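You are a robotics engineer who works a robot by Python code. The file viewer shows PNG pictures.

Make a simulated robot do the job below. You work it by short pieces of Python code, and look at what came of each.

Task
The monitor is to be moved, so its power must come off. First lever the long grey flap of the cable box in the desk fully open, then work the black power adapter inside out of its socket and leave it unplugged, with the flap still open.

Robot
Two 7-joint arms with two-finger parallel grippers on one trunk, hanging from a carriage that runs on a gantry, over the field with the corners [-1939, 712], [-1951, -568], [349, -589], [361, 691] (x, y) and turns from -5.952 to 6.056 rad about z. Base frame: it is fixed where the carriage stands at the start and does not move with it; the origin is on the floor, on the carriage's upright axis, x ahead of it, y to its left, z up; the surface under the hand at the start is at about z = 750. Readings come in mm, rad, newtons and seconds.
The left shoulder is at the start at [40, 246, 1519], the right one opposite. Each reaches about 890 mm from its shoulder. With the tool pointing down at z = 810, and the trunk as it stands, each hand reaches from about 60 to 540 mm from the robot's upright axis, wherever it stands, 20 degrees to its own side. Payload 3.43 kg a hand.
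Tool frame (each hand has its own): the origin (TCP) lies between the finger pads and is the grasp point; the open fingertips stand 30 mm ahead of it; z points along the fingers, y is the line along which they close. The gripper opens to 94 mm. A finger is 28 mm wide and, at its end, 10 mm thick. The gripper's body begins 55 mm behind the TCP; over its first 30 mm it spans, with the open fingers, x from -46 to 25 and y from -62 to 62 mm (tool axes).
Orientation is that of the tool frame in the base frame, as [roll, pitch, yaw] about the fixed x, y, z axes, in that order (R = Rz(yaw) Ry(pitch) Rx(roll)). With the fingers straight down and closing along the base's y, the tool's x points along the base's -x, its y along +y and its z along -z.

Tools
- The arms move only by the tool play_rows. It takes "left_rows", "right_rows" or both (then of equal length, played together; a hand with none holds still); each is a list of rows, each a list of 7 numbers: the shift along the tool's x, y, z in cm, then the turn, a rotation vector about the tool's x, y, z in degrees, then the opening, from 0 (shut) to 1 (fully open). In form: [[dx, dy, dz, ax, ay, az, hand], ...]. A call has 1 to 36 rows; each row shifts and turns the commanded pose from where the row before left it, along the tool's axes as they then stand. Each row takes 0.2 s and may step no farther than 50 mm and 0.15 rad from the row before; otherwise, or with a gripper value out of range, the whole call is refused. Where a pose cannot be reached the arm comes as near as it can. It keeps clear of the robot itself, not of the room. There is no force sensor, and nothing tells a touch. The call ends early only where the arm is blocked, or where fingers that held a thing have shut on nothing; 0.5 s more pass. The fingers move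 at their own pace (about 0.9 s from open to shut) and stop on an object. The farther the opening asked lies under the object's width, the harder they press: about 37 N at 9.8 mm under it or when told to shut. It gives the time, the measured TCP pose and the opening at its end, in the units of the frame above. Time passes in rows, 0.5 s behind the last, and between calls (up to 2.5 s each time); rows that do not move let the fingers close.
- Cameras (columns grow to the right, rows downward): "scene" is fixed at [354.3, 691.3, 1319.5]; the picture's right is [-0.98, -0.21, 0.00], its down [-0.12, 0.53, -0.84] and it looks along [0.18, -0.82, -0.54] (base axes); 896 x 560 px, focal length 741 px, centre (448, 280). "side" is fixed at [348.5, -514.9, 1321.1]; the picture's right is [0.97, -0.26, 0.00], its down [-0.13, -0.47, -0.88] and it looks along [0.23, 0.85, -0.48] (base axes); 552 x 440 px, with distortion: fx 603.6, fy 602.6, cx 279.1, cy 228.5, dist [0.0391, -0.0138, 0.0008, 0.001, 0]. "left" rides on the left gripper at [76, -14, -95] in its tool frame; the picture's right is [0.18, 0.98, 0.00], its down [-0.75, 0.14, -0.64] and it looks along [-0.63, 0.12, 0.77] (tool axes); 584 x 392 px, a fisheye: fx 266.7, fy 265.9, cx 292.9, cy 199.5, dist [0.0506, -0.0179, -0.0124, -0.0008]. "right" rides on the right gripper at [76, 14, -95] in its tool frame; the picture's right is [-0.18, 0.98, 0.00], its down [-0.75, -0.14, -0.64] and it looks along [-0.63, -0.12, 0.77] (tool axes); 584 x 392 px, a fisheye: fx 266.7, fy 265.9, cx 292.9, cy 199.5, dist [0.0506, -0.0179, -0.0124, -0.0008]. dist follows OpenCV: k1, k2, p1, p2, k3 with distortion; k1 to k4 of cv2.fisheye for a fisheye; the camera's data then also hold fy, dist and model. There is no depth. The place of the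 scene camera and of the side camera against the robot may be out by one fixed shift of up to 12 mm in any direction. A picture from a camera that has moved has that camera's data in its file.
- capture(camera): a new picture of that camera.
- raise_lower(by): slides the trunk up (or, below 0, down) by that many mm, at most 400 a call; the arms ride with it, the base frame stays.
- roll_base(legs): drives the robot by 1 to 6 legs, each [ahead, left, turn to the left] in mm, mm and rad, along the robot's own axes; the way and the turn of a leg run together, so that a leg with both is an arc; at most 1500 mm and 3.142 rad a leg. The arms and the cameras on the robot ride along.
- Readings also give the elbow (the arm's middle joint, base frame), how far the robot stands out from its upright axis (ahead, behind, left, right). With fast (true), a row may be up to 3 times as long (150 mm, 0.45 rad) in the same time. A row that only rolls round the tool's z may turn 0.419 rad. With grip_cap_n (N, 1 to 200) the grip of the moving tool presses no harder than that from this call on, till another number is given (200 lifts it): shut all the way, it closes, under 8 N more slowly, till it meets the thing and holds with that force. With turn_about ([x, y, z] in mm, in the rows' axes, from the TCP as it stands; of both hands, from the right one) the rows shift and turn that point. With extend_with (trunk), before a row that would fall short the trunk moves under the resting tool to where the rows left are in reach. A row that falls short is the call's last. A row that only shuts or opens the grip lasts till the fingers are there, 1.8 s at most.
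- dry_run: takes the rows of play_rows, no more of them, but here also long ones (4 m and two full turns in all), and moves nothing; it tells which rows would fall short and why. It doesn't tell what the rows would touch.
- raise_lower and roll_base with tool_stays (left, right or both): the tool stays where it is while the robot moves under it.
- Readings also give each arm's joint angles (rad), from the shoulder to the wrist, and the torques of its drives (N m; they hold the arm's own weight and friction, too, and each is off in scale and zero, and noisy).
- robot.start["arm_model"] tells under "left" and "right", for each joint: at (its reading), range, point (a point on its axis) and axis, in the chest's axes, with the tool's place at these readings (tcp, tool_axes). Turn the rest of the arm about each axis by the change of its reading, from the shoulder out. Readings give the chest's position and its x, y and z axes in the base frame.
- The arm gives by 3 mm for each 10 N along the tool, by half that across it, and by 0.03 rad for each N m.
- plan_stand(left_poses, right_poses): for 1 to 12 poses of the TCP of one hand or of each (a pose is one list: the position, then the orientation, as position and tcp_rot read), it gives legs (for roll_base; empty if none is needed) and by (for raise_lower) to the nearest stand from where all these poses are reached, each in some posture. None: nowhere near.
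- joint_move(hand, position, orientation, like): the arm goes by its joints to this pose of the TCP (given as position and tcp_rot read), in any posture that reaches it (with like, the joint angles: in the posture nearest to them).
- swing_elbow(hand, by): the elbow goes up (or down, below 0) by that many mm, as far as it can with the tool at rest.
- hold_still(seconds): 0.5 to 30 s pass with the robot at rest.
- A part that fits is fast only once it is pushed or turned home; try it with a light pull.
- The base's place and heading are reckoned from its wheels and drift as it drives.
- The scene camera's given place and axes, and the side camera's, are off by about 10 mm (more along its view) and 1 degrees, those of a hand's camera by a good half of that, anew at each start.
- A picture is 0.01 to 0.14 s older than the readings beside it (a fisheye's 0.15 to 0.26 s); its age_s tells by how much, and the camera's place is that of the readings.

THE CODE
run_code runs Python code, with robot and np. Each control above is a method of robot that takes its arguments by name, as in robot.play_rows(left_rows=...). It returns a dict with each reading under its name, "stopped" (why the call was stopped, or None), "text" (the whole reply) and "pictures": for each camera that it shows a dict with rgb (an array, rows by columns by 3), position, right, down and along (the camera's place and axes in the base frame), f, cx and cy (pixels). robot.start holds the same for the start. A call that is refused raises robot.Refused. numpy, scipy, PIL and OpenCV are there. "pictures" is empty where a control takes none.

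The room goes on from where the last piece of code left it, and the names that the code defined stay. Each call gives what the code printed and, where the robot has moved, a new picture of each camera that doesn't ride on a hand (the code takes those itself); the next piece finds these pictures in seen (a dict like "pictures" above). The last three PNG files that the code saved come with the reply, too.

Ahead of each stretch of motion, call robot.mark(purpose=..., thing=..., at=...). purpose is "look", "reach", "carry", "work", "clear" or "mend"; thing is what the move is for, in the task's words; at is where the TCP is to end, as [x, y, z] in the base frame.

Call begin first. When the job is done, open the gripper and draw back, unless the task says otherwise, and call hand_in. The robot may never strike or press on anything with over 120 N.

Request:
begin()

```text
The code runs in /workdir/runs/start0.
clock: 0.0
left_position: [386.3, 309.2, 1020.1]
left_tcp_rot: [3.141, 0.001, -3.141]
left_gripper_width: 94.0
left_joint angles: [-0.122, 0.033, 0.091, 1.859, 0.255, -1.747, -0.337]
left_joint torques: [7.48, 1.74, 0.64, 9.78, 0.02, 0.02, -0.04]
left_elbow: [31.0, 259.2, 1180.5]
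right_position: [619.8, -136.2, 1077.4]
right_tcp_rot: [3.141, -0.001, 3.14]
right_gripper_width: 94.1
right_joint angles: [0.632, -0.113, -0.154, 1.019, 0.009, -1.66, 0.182]
right_joint torques: [20.26, -3.53, -0.55, 9.02, -0.02, -0.09, 0.17]
right_elbow: [265.9, -204.0, 1266.6]
trunk travel left (down, up): [-672.0, 109.0]
robot x, y, heading: [-2.6, -1.2, 0.004]
stands out: [666.0, 94.0, 371.0, 310.0]
chest position: [0.3, -0.0, 1519.3]
chest axes: [[1.0, 0.0, 0.0], [0.0, 1.0, 0.0], [0.0, 0.0, 1.0]]
at 0 s; pictures: scene, side
```

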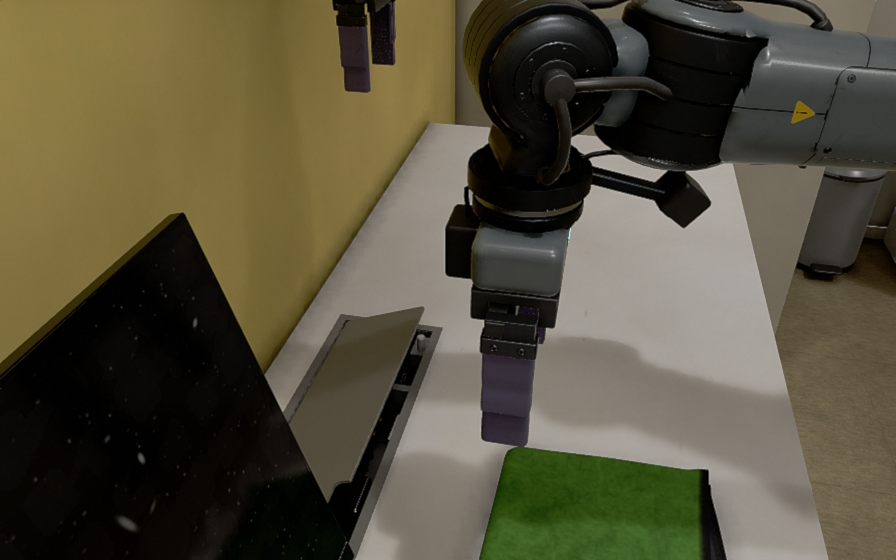

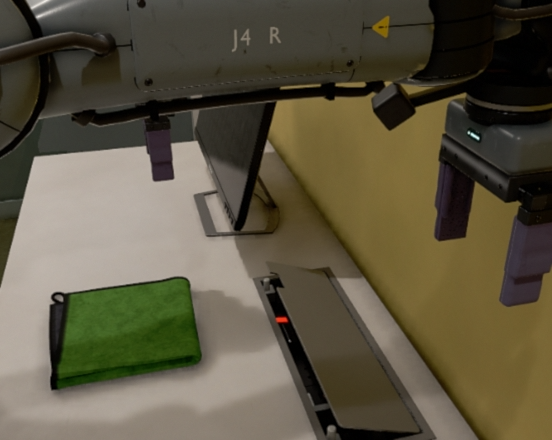

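```python
from PIL import Image
import cv2, json
print(robot.start.keys())
print(json.dumps(robot.start['arm_model'],default=lambda o:np.array(o).tolist())[:3500])
P={}
for c in ['scene','side','left','right']:
    r=robot.capture(camera=c)
    P[c]=r['pictures'][c]
    print(c,{k:v for k,v in P[c].items() if k!='rgb'})
def save(p,name,s=2,box=None):
    im=Image.fromarray(p['rgb'] if isinstance(p,dict) else p)
    if box: im=im.crop(box)
    im=im.resize((int(im.width*s),int(im.height*s)),Image.LANCZOS); im.save(name)
save(P['left'],'l.png');save(P['right'],'r.png');save(P['side'],'s.png',2.5)
```

```text
dict_keys(['stopped', 'text', 'clock', 'left_position', 'left_tcp_rot', 'left_gripper_width', 'left_joint angles', 'left_joint torques', 'left_elbow', 'right_position', 'right_tcp_rot', 'right_gripper_width', 'right_joint angles', 'right_joint torques', 'right_elbow', 'trunk travel left (down, up)', 'robot x, y, heading', 'stands out', 'chest position', 'chest axes', 'pictures', 'arm_model'])
{"left": {"at": [-0.1213, 0.03368, 0.08988, 1.85912, 0.25517, -1.74673, -0.33667], "range": [[-1.15192, 2.96706], [-0.40143, 2.56563], [-2.56563, 2.56563], [0.03491, 2.51327], [-1.46608, 1.46608], [-2.00713, 2.00713], [-3.00197, 3.00197]], "point": [[40.0, 173.2, 0.0], [40.0, 246.2, 0.0], [27.7, 249.6, -100.8], [29.9, 260.4, -339.8], [313.2, 283.9, -322.6], [385.9, 309.3, -308.9], [385.9, 309.3, -363.9]], "axis": [[0.0, -1.0, 0.0], [0.9926, 0.0, -0.121], [0.121, -0.0337, 0.9921], [0.0851, -0.9954, -0.0442], [-0.1652, -0.0579, 0.9846], [0.3303, -0.9439, 0.0], [0.0, -0.0001, 1.0]], "slides": [false, false, false, false, false, false, false], "tcp": [385.9, 309.3, -498.9], "tool_axes": [[-1.0, -0.0001, 0.0], [-0.0001, 1.0, 0.0001], [0.0, 0.0001, -1.0]]}, "right": {"at": [0.63251, -0.11275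, -0.15307, 1.01875, 0.00838, -1.65981, 0.18151], "range": [[-1.15192, 2.96706], [-0.40143, 2.56563], [-2.56563, 2.56563], [0.03491, 2.51327], [-1.46608, 1.46608], [-2.00713, 2.00713], [-3.00197, 3.00197]], "point": [[40.0, -173.2, 0.0], [40.0, -246.2, 0.0], [99.7, -234.7, -81.4], [263.6, -203.3, -252.8], [543.2, -149.6, -258.8], [619.8, -135.6, -251.9], [619.8, -135.6, -306.9]], "axis": [[0.0, -1.0, 0.0], [-0.8066, 0.0, -0.5911], [0.5874, 0.1125, -0.8015], [0.1887, -0.982, 0.0005], [0.0874, 0.0163, -0.996], [0.1805, -0.9836, -0.0003], [0.0, 0.0003, -1.0]], "slides": [false, false, false, false, false, false, false], "tcp": [619.8, -135.5, -441.9], "tool_axes": [[-1.0, 0.0, 0.0], [0.0, 1.0, 0.0003], [0.0, 0.0003, -1.0]]}}
scene {'position': array([ 354.3,  691.3, 1319.5]), 'right': array([-0.9771, -0.2129,  0.    ]), 'down': array([-0.1159,  0.5317, -0.839 ]), 'along': array([ 0.1786, -0.8197, -0.5442]), 'f': 740.9, 'cx': 448.0, 'cy': 280.0, 'age_s': 0.074}
side {'position': array([ 348.5, -514.9, 1321.1]), 'right': array([ 0.9657, -0.2595,  0.    ]), 'down': array([-0.1253, -0.4664, -0.8756]), 'along': array([ 0.2272,  0.8456, -0.483 ]), 'f': 603.6, 'cx': 279.1, 'cy': 228.5, 'fy': 602.6, 'dist': array([ 0.0391, -0.0138,  0.0008,  0.001 ,  0.    ]), 'model': 'radial', 'age_s': 0.074}
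left {'position': array([ 310.6,  296.7, 1116.4]), 'right': array([-0.1836,  0.983 , -0.0037]), 'down': array([0.7541, 0.1432, 0.641 ]), 'along': array([ 0.6307,  0.1149, -0.7676]), 'f': 266.7, 'cx': 292.9, 'cy': 199.5, 'fy': 265.9, 'dist': array([ 0.0506, -0.0179, -0.0124, -0.0008]), 'model': 'fisheye', 'age_s': 0.221}
right {'position': array([ 544.7, -121. , 1173.2]), 'right': array([ 1.831e-01,  9.831e-01, -6.000e-04]), 'down': array([ 0.7541, -0.14  ,  0.6416]), 'along': array([ 0.6307, -0.118 , -0.7669]), 'f': 266.7, 'cx': 292.9, 'cy': 199.5, 'fy': 265.9, 'dist': array([ 0.0506, -0.0179, -0.0124, -0.0008]), 'model': 'fisheye', 'age_s': 0.189}
at 0 s; pictures: l.png, r.png, s.png
```

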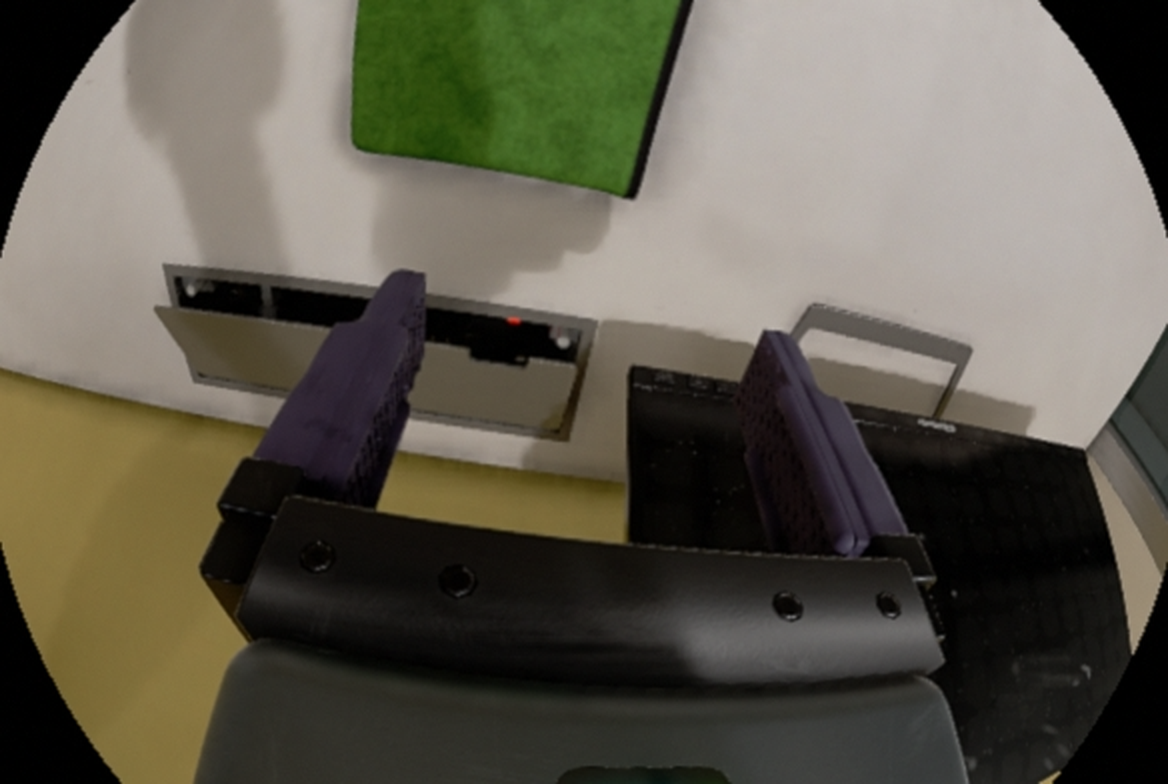

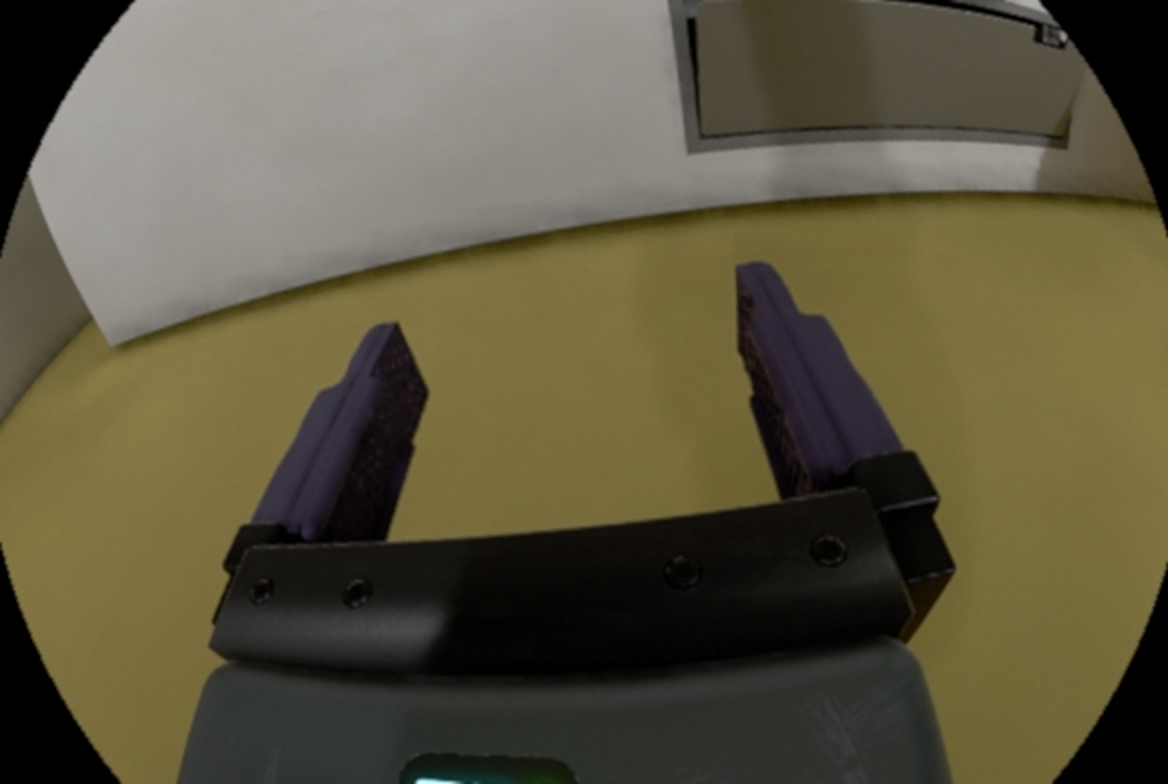

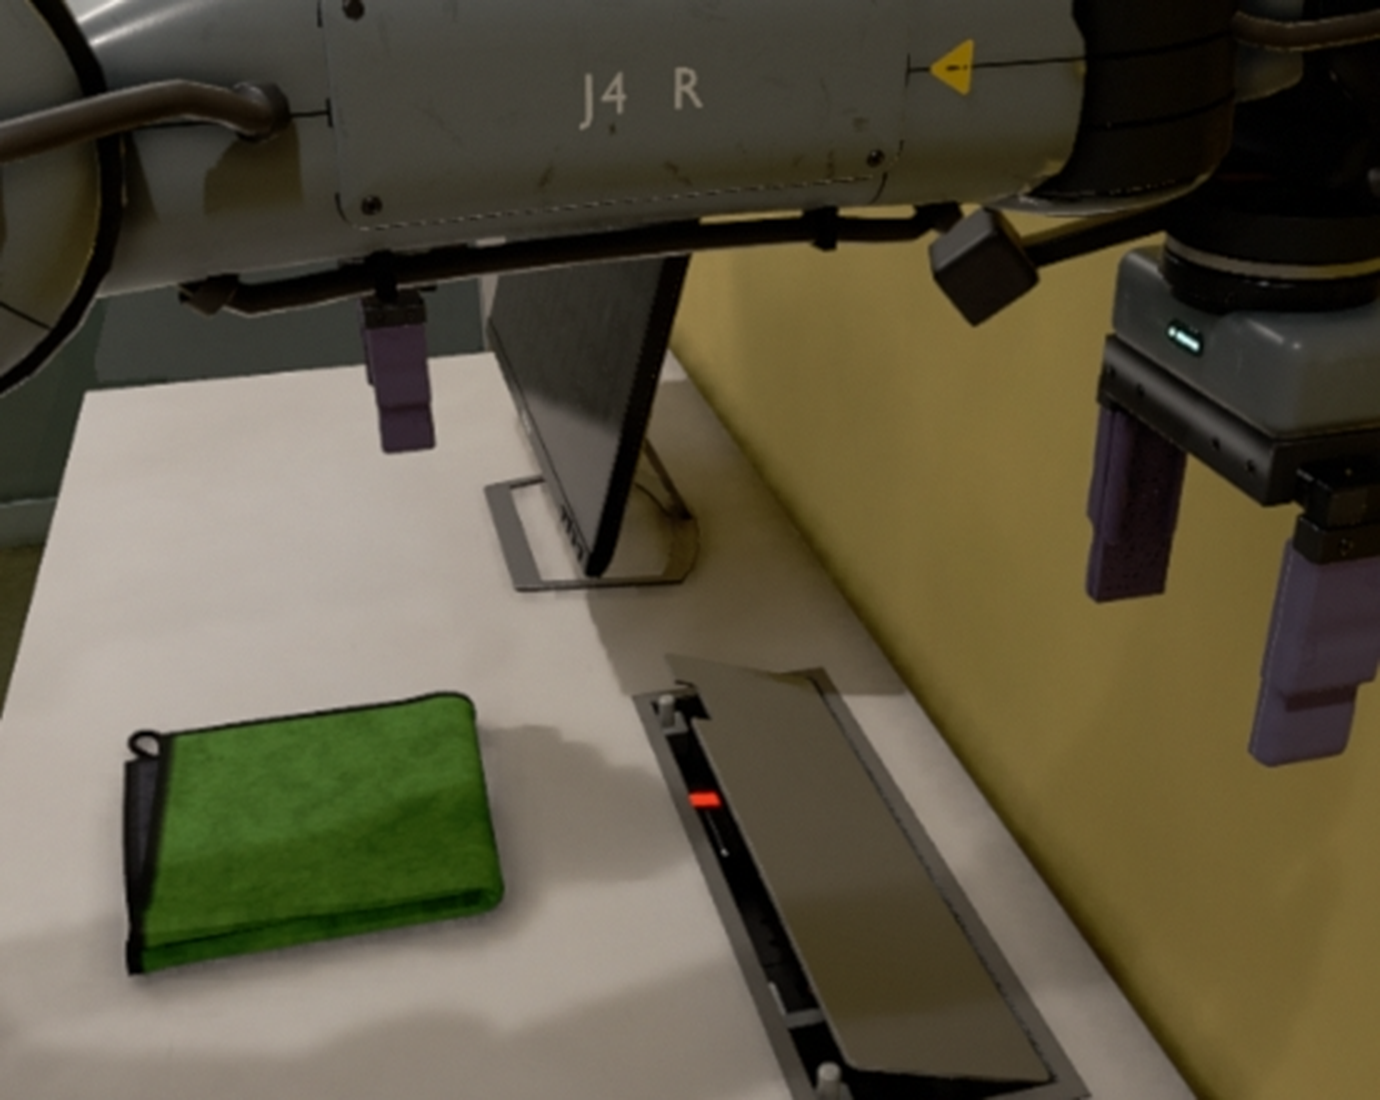

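```python
from PIL import ImageDraw
from scipy.spatial.transform import Rotation as Rot
def ray(p,u,v):
    K=np.array([[p['f'],0,p['cx']],[0,p.get('fy',p['f']),p['cy']],[0,0,1.]])
    pt=np.array([[[u,v]]],float)
    m=p.get('model')
    if m=='fisheye': xy=cv2.fisheye.undistortPoints(pt,K,np.array(p['dist'],float))[0,0]
    elif m=='radial': xy=cv2.undistortPoints(pt,K,np.array(p['dist'],float))[0,0]
    else: xy=[(u-p['cx'])/p['f'],(v-p['cy'])/p['f']]
    d=np.array(p['along'])+xy[0]*np.array(p['right'])+xy[1]*np.array(p['down'])
    return np.array(p['position'],float),d/np.linalg.norm(d)
def proj(p,X):
    X=np.atleast_2d(np.array(X,float))-np.array(p['position'])
    c=np.stack([X@p['right'],X@p['down'],X@p['along']],1)
    K=np.array([[p['f'],0,p['cx']],[0,p.get('fy',p['f']),p['cy']],[0,0,1.]])
    m=p.get('model')
    if m=='fisheye': o=cv2.fisheye.projectPoints(c[None],np.zeros(3),np.zeros(3),K,np.array(p['dist'],float))[0][0]
    else: o=cv2.projectPoints(c,np.zeros(3),np.zeros(3),K,np.array(p.get('dist',np.zeros(5)),float))[0][:,0]
    return o
def onz(p,u,v,z):
    o,d=ray(p,u,v); return o+d*(z-o[2])/d[2]
def tri(obs):
    A=np.zeros((3,3));b=np.zeros(3);rs=[ray(*o) for o in obs]
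    for o,d in rs:
        M=np.eye(3)-np.outer(d,d);A+=M;b+=M@o
    X=np.linalg.solve(A,b)
    return X.round(1),[round(float(np.linalg.norm(np.cross(X-o,d))),1) for o,d in rs]
def crop(p,name,box,s=6,gamma=1.0,step=10,pts=None):
    a=p['rgb'] if isinstance(p,dict) else p
    a=(255*(a/255.)**gamma).astype(np.uint8)
    im=Image.fromarray(a).crop(box); im=im.resize((int(im.width*s),int(im.height*s)),Image.BICUBIC)
    d=ImageDraw.Draw(im)
    for u in range((box[0]//step+1)*step,box[2],step):
        x=(u-box[0]+.5)*s; d.line([x,0,x,8],fill='cyan'); d.text((x-8,9),str(u),fill='cyan')
        for v in range((box[1]//step+1)*step,box[3],step):
            y=(v-box[1]+.5)*s; d.point([x,y],fill='cyan')
    for v in range((box[1]//step+1)*step,box[3],step):
        y=(v-box[1]+.5)*s; d.line([0,y,8,y],fill='cyan'); d.text((10,y-5),str(v),fill='cyan')
    if pts is not None:
        for u,v in pts:
            x=(u-box[0]+.5)*s;y=(v-box[1]+.5)*s; d.ellipse([x-3,y-3,x+3,y+3],outline='red')
    im.save(name)
crop(P['scene'],'a.png',(270,290,460,560),5,0.7)
crop(P['side'],'b.png',(240,250,450,440),6,0.7)
crop(P['left'],'c.png',(60,110,320,240),6,0.7)
```

```text
at 0 s; pictures: a.png, b.png, c.png
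```

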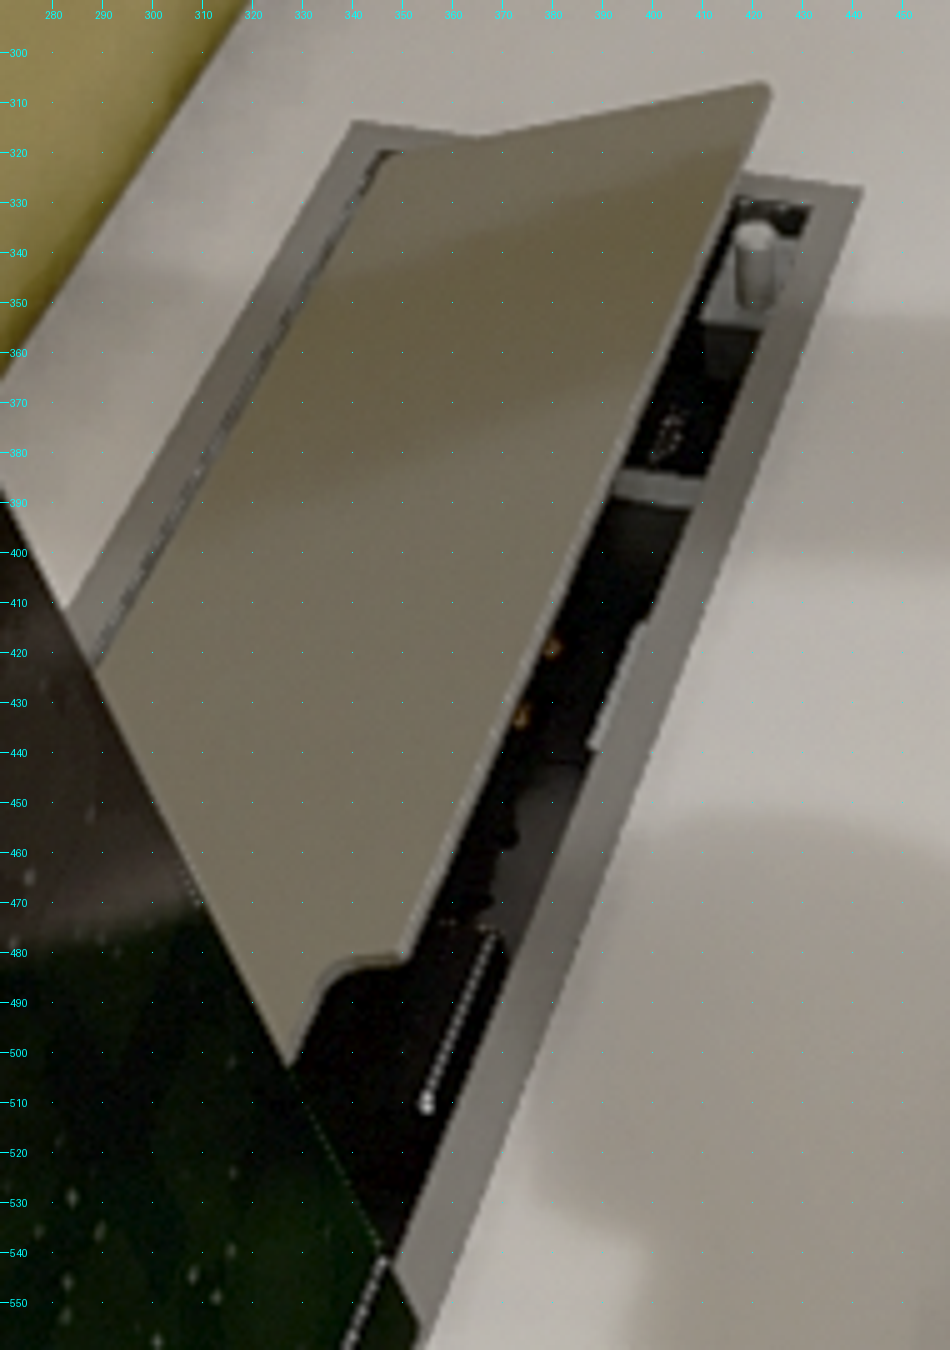

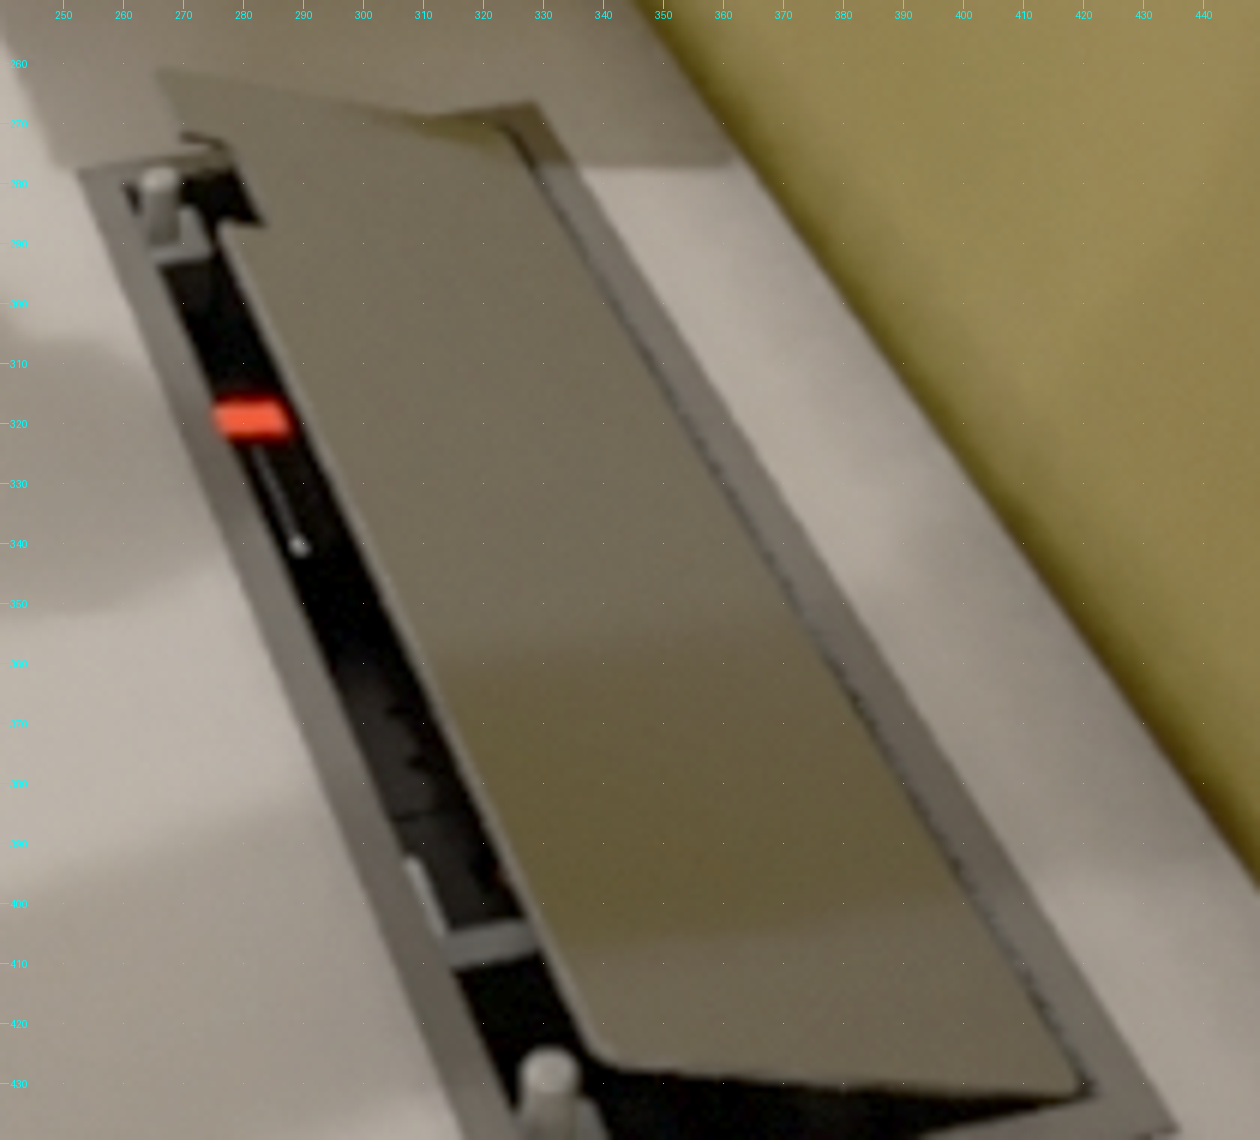

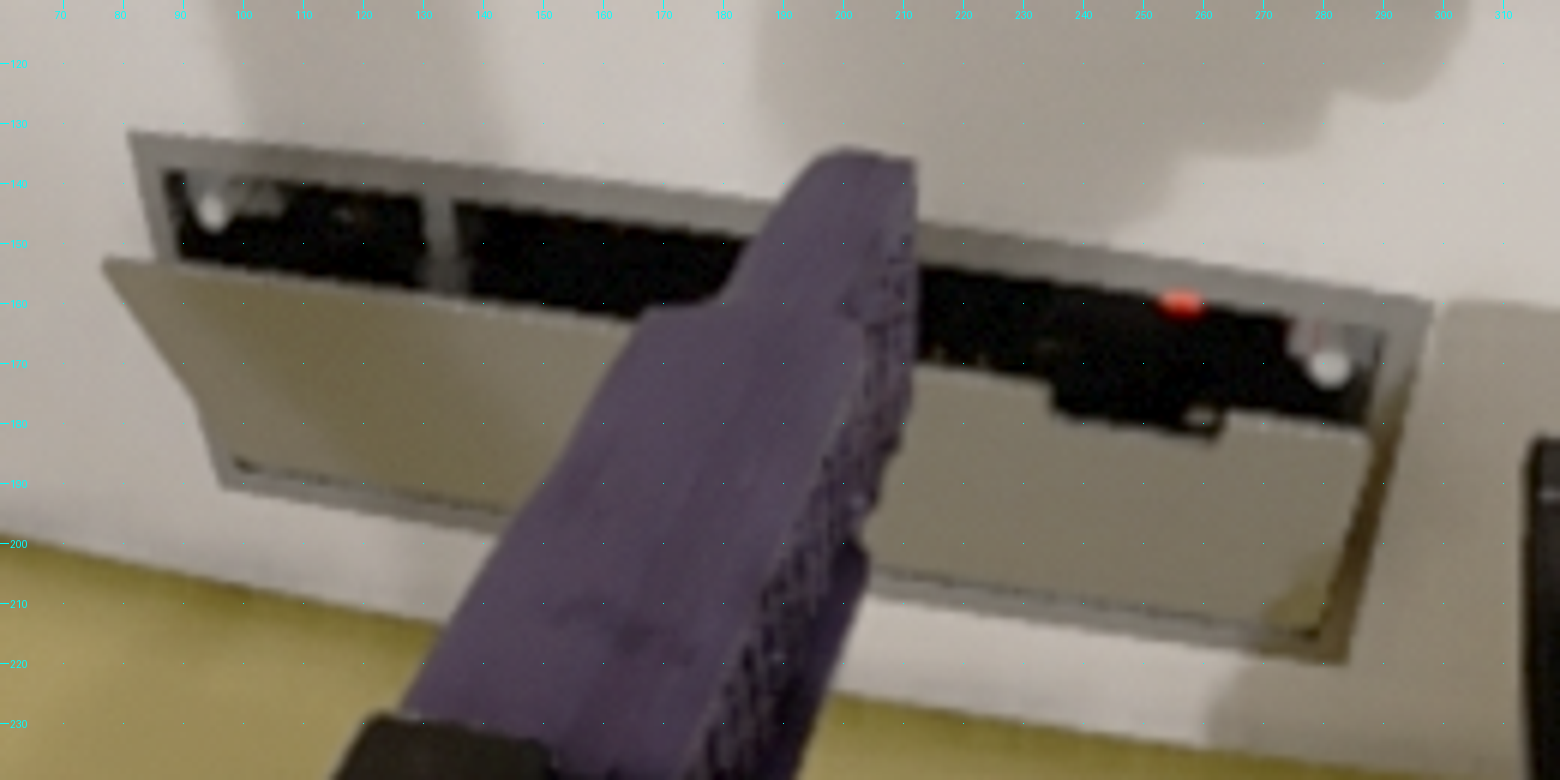

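```python
crop(P['right'],'a.png',(320,0,560,120),6,0.7)
S,D,L,R_=P['scene'],P['side'],P['left'],P['right']
pts={
'frame near -y':[(S,442.3,327),(L,80.8,131.3)],
'frame far -y':[(S,340.3,313.5),(D,436.3,438),(L,96.3,190.5),(R_,343.5,76.5)],
'frame near +y':[(D,252.5,277.8),(L,298.5,159.7)],
'frame far +y':[(D,328.8,266.3),(L,284,220),(R_,533,74)],
'flap tip -y':[(S,424.5,305.5),(D,338.5,427.5),(L,76,152)],
'flap tip +y':[(D,265,261),(L,288.5,181)],
'flap hinge -y':[(S,346.5,319.8),(D,421,431.8),(L,98.5,187),(R_,350.5,68)],
'flap hinge +y':[(D,323.5,270.3),(L,279,215.8),(R_,529,68)],
'pin -y':[(S,420.3,336.5),(D,331,428),(L,95,145)],
'pin +y':[(D,266,279.3),(L,281,171)],
'notch -y':[(S,350.5,481),(D,275.7,286.5),(L,235,173)],
'red':[(D,281,319),(L,256,160)],
}
for k,o in pts.items():
    print(k,tri(o),[onz(*x,750).round(0)[:2].tolist() for x in o])
print('wall',[onz(S,u,v,750).round() for u,v in [(430,124),(319,290),(270,366)]],[onz(D,u,v,750).round() for u,v in [(345,250),(449,397)]],[onz(L,u,v,750).round() for u,v in [(60,198),(200,225),(310,239)]],[onz(R_,u,v,750).round() for u,v in [(57,172),(300,111),(500,95)]])
print('monitor corner',tri([(D,238,230),(L,314,183)]))
print('green',[onz(L,u,v,760).round() for u,v in [(177,75),(317,98)]],[onz(D,u,v,750).round() for u,v in [(52,389),(201,363)]])
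```

```text
frame near -y (array([522.8, -49.2, 754.9]), [0.6, 0.6]) [[525.0, -56.0], [525.0, -53.0]]
frame far -y (array([664.5, -60.5, 745.9]), [1.1, 2.3, 3.7, 4.8]) [[663.0, -57.0], [664.0, -65.0], [664.0, -55.0], [658.0, -61.0]]
frame near +y (array([533.1, 346.2, 738.9]), [1.5, 1.5]) [[528.0, 328.0], [528.0, 345.0]]
frame far +y (array([668. , 343.6, 743.3]), [3.6, 3.0, 4.4]) [[666.0, 329.0], [665.0, 344.0], [662.0, 337.0]]
flap tip -y (array([546.3, -48.1, 783.7]), [2.1, 2.2, 2.9]) [[559.0, -98.0], [556.0, -21.0], [572.0, -80.0]]
flap tip +y (array([552.2, 333.5, 777.4]), [0.8, 0.8]) [[562.0, 375.0], [573.0, 337.0]]
flap hinge -y (array([651.2, -48.2, 747.3]), [0.4, 1.8, 3.7, 4.5]) [[650.0, -45.0], [651.0, -52.0], [653.0, -45.0], [646.0, -49.0]]
flap hinge +y (array([655.9, 331.4, 743.8]), [1.8, 4.9, 4.4]) [[653.0, 319.0], [656.0, 333.0], [650.0, 322.0]]
pin -y (array([546.5, -22.1, 755.1]), [1.8, 1.2, 2.5]) [[547.0, -31.0], [547.0, -19.0], [552.0, -25.0]]
pin +y (array([551.8, 320.4, 750.1]), [2.6, 2.6]) [[549.0, 318.0], [555.0, 321.0]]
notch -y (array([546.4, 246.6, 785.1]), [3.3, 2.2, 3.8]) [[558.0, 214.0], [560.0, 293.0], [573.0, 245.0]]
red (array([567.8, 274.5, 698.4]), [4.9, 4.9]) [[545.0, 205.0], [541.0, 278.0]]
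wall [array([ 706., -744.,  750.]), array([ 710., -104.,  750.]), array([709.,  64., 750.])] [array([713., 374., 750.]), array([712.,  -9., 750.])] [array([ 709., -187.,  750.]), array([713., 179., 750.]), array([710., 406., 750.])] [array([ 699., -744.,  750.]), array([ 706., -139.,  750.]), array([710., 247., 750.])]
monitor corner (array([513. , 362.2, 828. ]), [0.7, 0.7])
green [array([414., 153., 760.]), array([419., 349., 760.])] [array([215., 140., 750.]), array([411., 138., 750.])]
at 0 s; pictures: a.png
```

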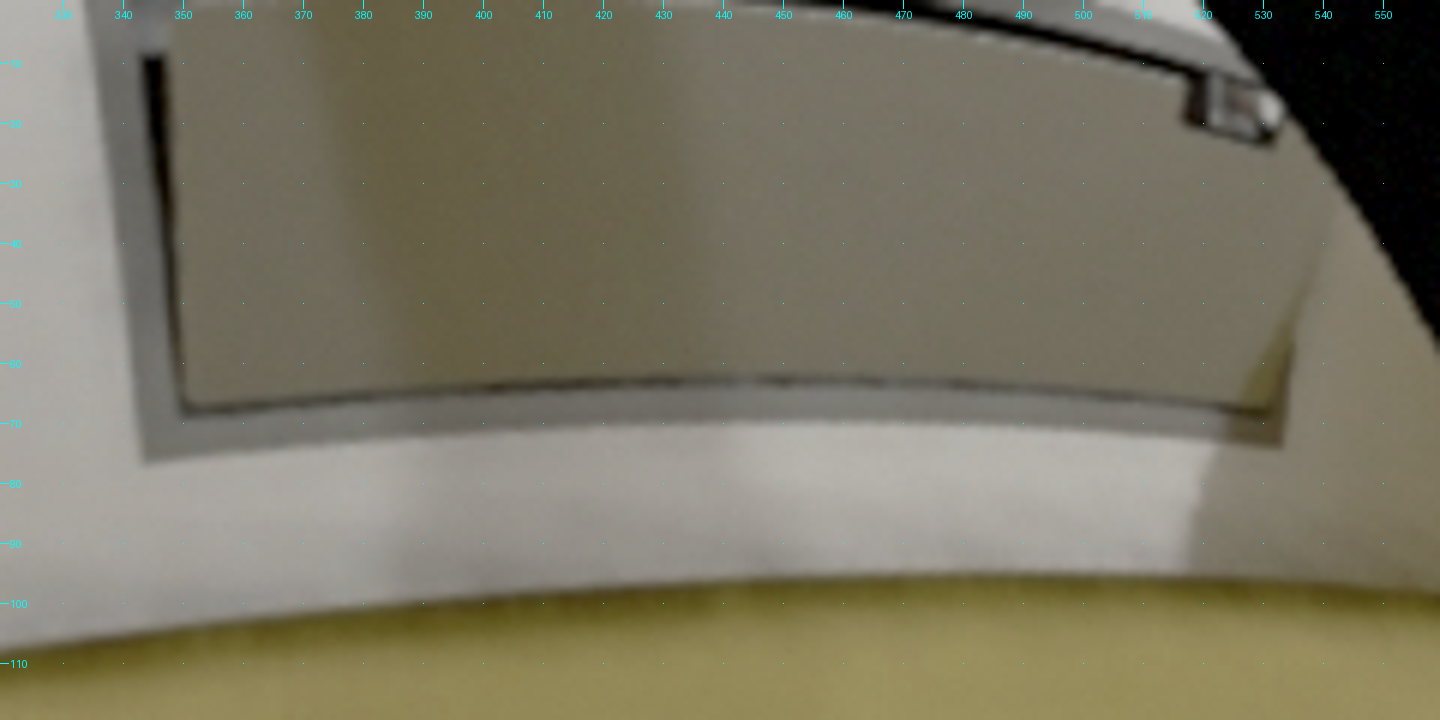

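```python
crop(P['scene'],'a.png',(310,320,450,560),6,0.4)
crop(P['side'],'b.png',(240,260,360,440),7,0.4)
crop(P['left'],'c.png',(70,120,310,200),7,0.4)
def Rtool(tilt=0,yaw=0,side=0):
    R0=np.diag([-1.,1,-1])
    return Rot.from_euler('z',yaw,degrees=True).as_matrix()@Rot.from_euler('x',side,degrees=True).as_matrix()@Rot.from_euler('y',-tilt,degrees=True).as_matrix()@R0
def rpy(R): return Rot.from_matrix(R).as_euler('xyz').tolist()
print(Rtool(40))
for h in ['left','right']:
  for yy in [60,150,240]:
    poses=[[525,70,786]+rpy(Rtool(40)),[480,70,800]+rpy(Rtool(40)),[650,70,870]+rpy(Rtool(40)),[595,yy,730]+rpy(Rtool(0)),[595,yy,850]+rpy(Rtool(0))]
    r=robot.plan_stand(**{h+'_poses':poses}); print(h,yy,r['text'] if r else r)
```

```text
[[-0.76604444  0.          0.64278761]
 [ 0.          1.          0.        ]
 [-0.64278761  0.         -0.76604444]]
left 60 legs: [[150.0, 0.0, 0.0]]
by: -300.0
left 150 legs: [[75.0, 0.0, 0.0]]
by: -300.0
left 240 legs: [[75.0, 0.0, 0.0]]
by: -300.0
right 60 legs: [[150.0, 75.0, 0.0]]
by: -300.0
right 150 legs: [[150.0, 150.0, 0.0]]
by: -300.0
right 240 legs: [[150.0, 225.0, 0.0]]
by: -300.0
at 0 s; pictures: scene, side, a.png, b.png, c.png
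```

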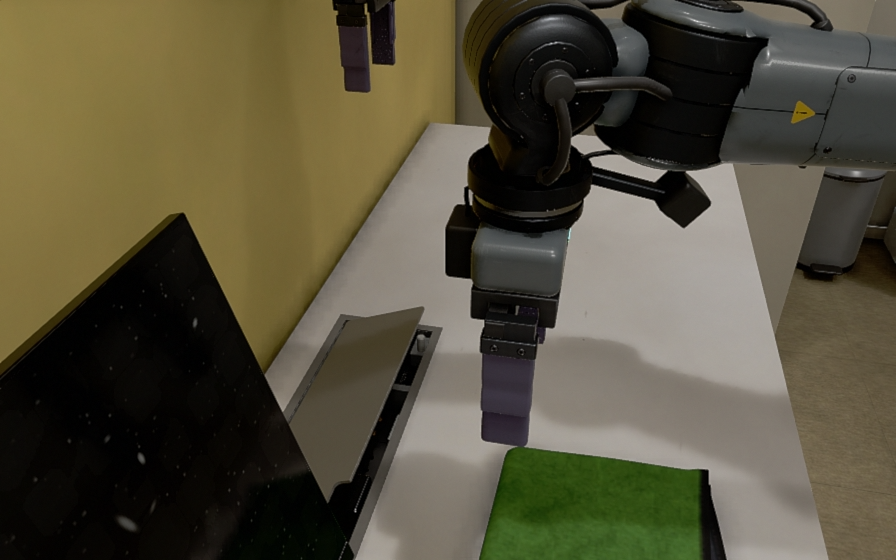

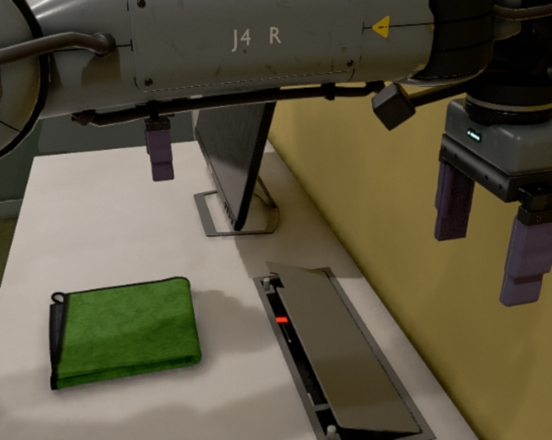

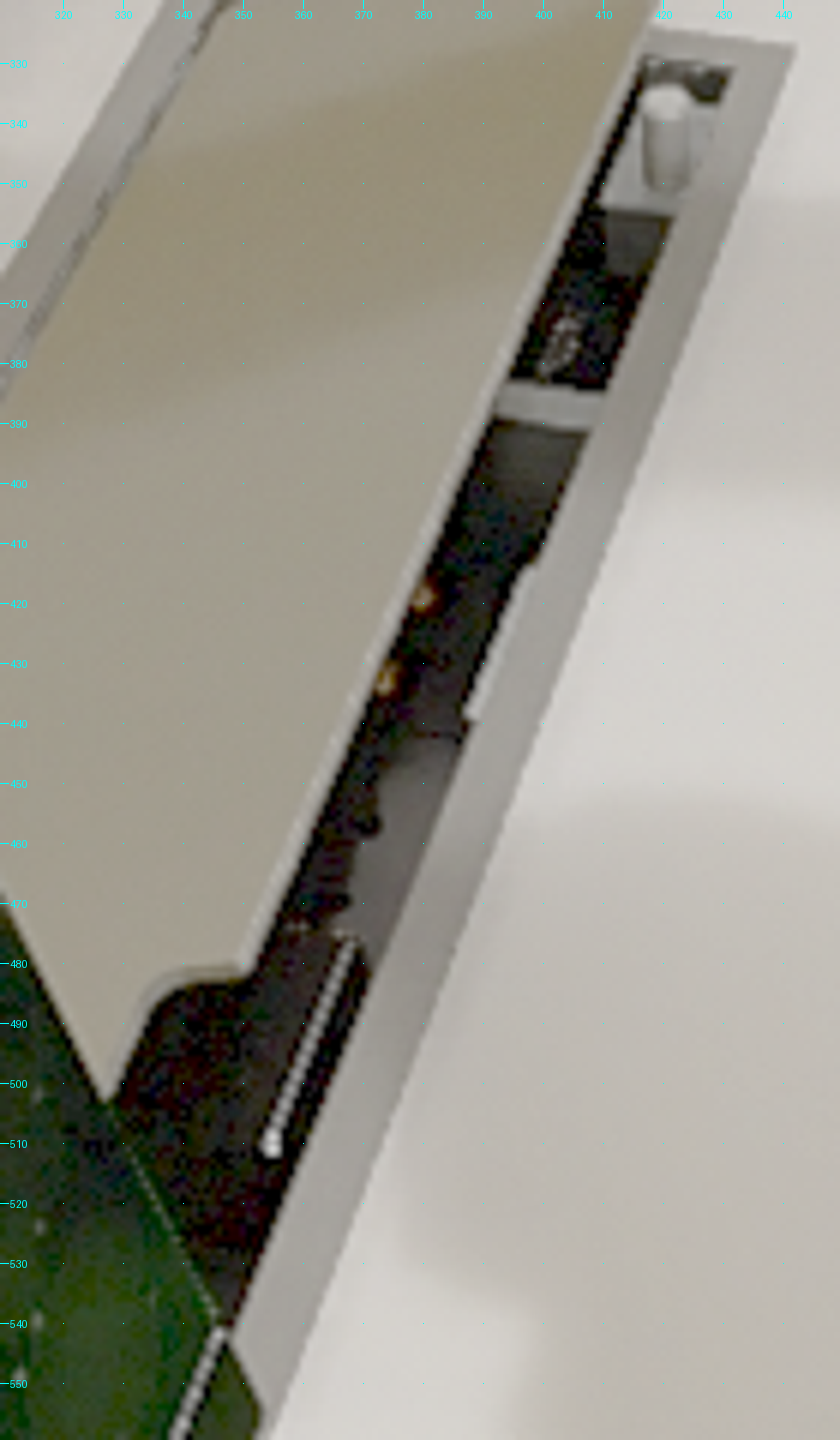

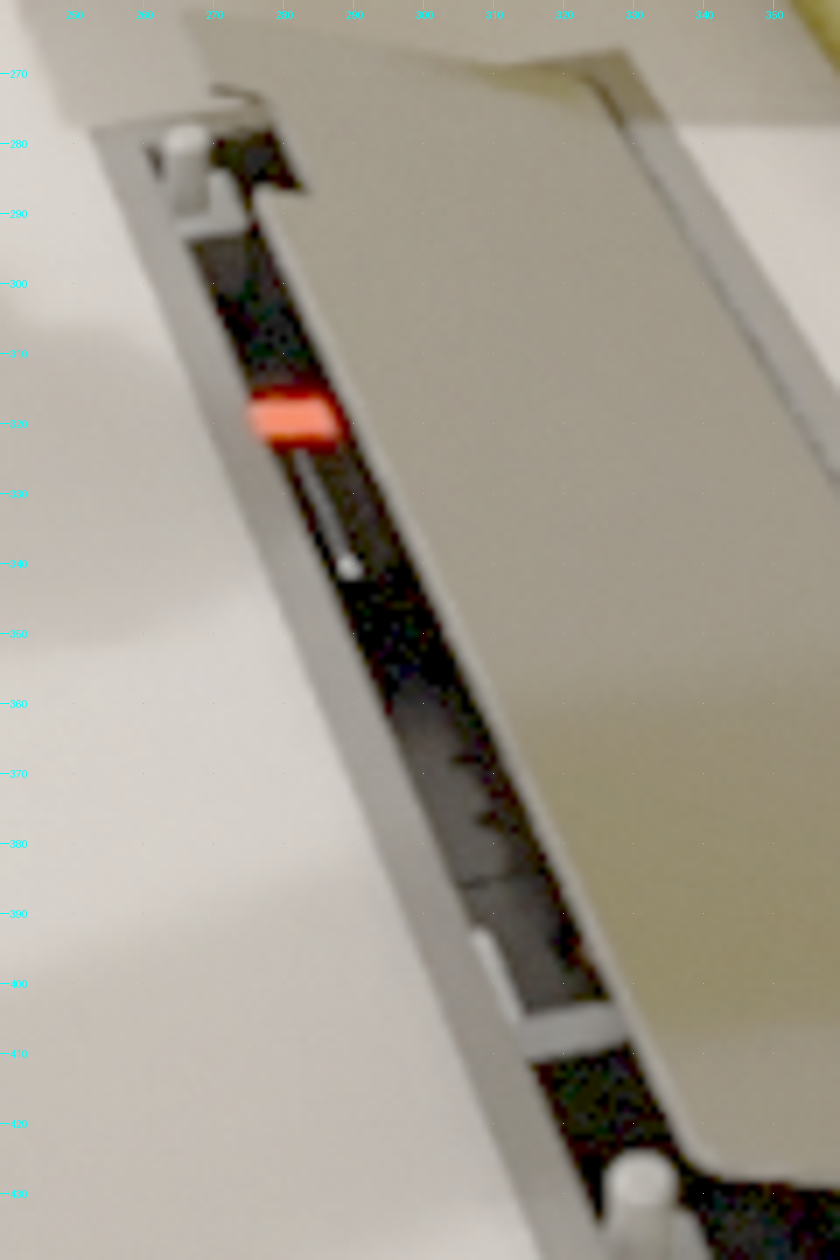

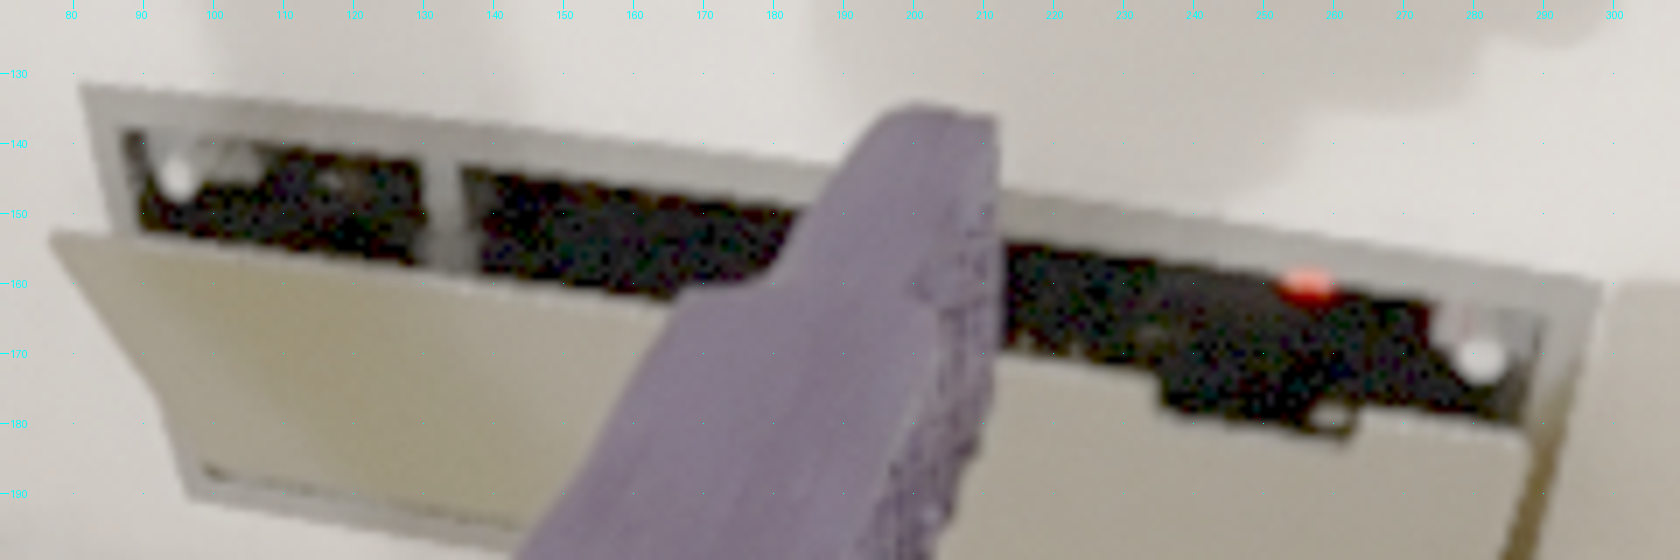

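```python
from scipy.spatial.transform import Slerp
from scipy.interpolate import CubicSpline, PchipInterpolator
def pose(r,h='left'): return np.array(r[h+'_position'],float),Rot.from_euler('xyz',r[h+'_tcp_rot']).as_matrix()
def mkrows(start,seq):
    p,R=start;rows=[]
    for q,Q,g in seq:
        q=np.array(q,float)
        rows.append([*(R.T@(q-p)/10),*Rot.from_matrix(R.T@Q).as_rotvec(degrees=True),float(g)]);p,R=q,Q
    return [[float(x) for x in r] for r in rows]
def ease(n):
    t=np.arange(1,n+1)/n; return 0.3*t+0.7*(0.5-0.5*np.cos(np.pi*t))
def line(a,b,g0,g1,n):
    sl=Slerp([0,1],Rot.from_matrix([a[1],b[1]]))
    return [(np.array(a[0])*(1-s)+np.array(b[0])*s,sl(min(s,1)).as_matrix(),float(np.clip(g0+(g1-g0)*s,0,1))) for s in ease(n)]
def show(r):
    print({k:r[k] for k in ['stopped','clock','left_position','left_tcp_rot','left_gripper_width','left_joint angles','left_joint torques','left_elbow','right_position','right_elbow','chest position']})
LOG=[]
def play(seq,**kw):
    global cmd,last
    r=robot.play_rows(left_rows=mkrows(cmd,seq),**kw)
    cmd=(np.array(seq[-1][0],float),seq[-1][1]); last=r; LOG.append((cmd,r))
    show(r); p,R=pose(r)
    print('err',(p-cmd[0]).round(1),Rot.from_matrix(R@cmd[1].T).as_rotvec(degrees=True).round(2))
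    return r
def cap(c): return robot.capture(camera=c)['pictures'][c]
robot.mark(purpose='reach',thing='long grey flap of the cable box',at=[495,110,800])
r=robot.raise_lower(by=-150,tool_stays='right'); show(r)
cmd=pose(r)
seq=line(cmd,([495,110,800],Rtool(45)),1,0,10)
d=robot.dry_run(left_rows=mkrows(cmd,seq)); print(d['text'])
if r['stopped'] is None:
    r=play(seq); print(r['pictures'].keys())
    L1=cap('left'); save(L1,'l.png',2.5)
```

```text
{'stopped': None, 'clock': 1.6, 'left_position': [386.1, 309.6, 967.0], 'left_tcp_rot': [3.141, 0.001, -3.141], 'left_gripper_width': 94.0, 'left_joint angles': [-0.122, 0.033, 0.093, 1.861, 0.25, -1.747, -0.335], 'left_joint torques': [7.27, 1.21, 0.6, 9.44, 0.01, 0.12, -0.06], 'left_elbow': [28.7, 260.6, 1128.3], 'right_position': [619.6, -136.1, 1077.4], 'right_elbow': [265.6, -200.8, 1217.3], 'chest position': [-1.3, 0.1, 1466.4]}
every row is in reach
{'stopped': None, 'clock': 4.1, 'left_position': [494.7, 108.9, 799.8], 'left_tcp_rot': [3.14, 0.783, 3.135], 'left_gripper_width': 0.0, 'left_joint angles': [-0.003, -0.185, -0.175, 1.044, 0.262, -0.264, -0.08], 'left_joint torques': [8.29, -5.26, -1.77, 8.99, -0.21, 0.62, -0.05], 'left_elbow': [70.6, 178.8, 1129.8], 'right_position': [619.5, -136.0, 1077.5], 'right_elbow': [265.6, -200.8, 1217.3], 'chest position': [-1.4, 0.1, 1466.3]}
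err [-0.3 -1.1 -0.2] [ 0.07  0.14 -0.31]
dict_keys([])
at 4 s; pictures: scene, side, l.png
```

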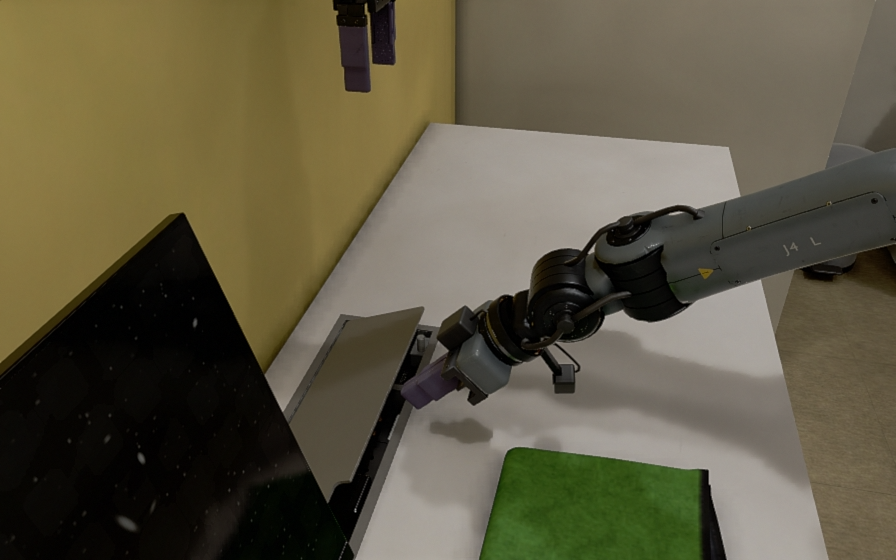

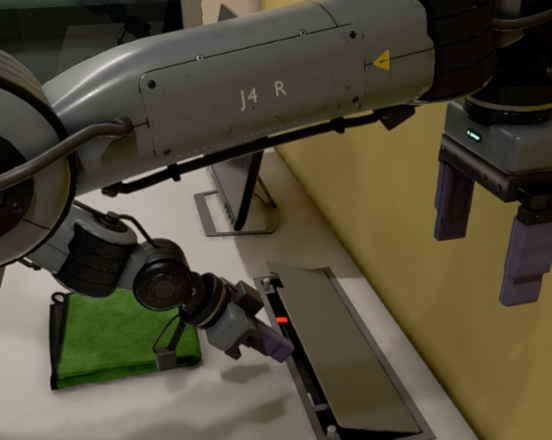

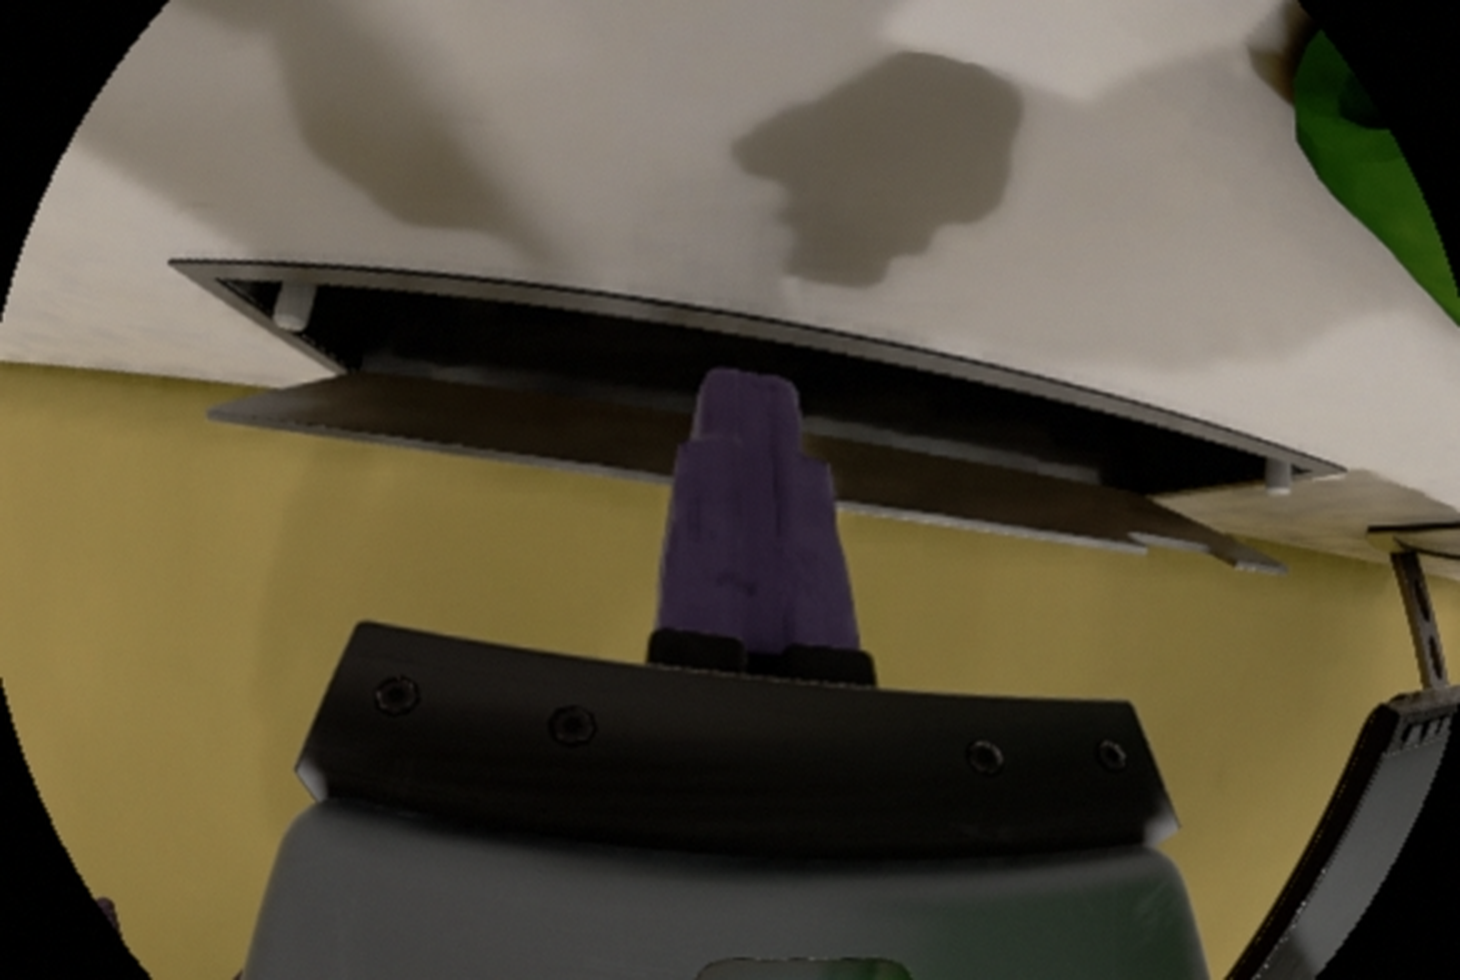

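```python
r1=last; S1=seen['scene'];D1=seen['side']
p,R=pose(r1)
tips=[p+R@np.array([x,y,30]) for x in(-14,14) for y in(-10,10)]
crop(L1,'a.png',(55,90,345,220),5,0.7,pts=proj(L1,tips))
crop(L1,'b.png',(400,150,584,250),7,0.7)
crop(S1,'c1.png',(380,350,470,440),8,0.7,pts=proj(S1,tips));crop(D1,'c2.png',(230,300,320,390),8,0.7,pts=proj(D1,tips))
def hcat(ns,out):
    ims=[Image.open(n) for n in ns];W=sum(i.width for i in ims);H=max(i.height for i in ims);o=Image.new('RGB',(W,H));x=0
    for i in ims:o.paste(i,(x,0));x+=i.width
    o.save(out)
    import os
    for n in ns: os.remove(n)
hcat(['c1.png','c2.png'],'c.png')
print(L1['position'])
```

```text
[374.   97.  813.6]
at 4 s; pictures: a.png, b.png, c.png
```

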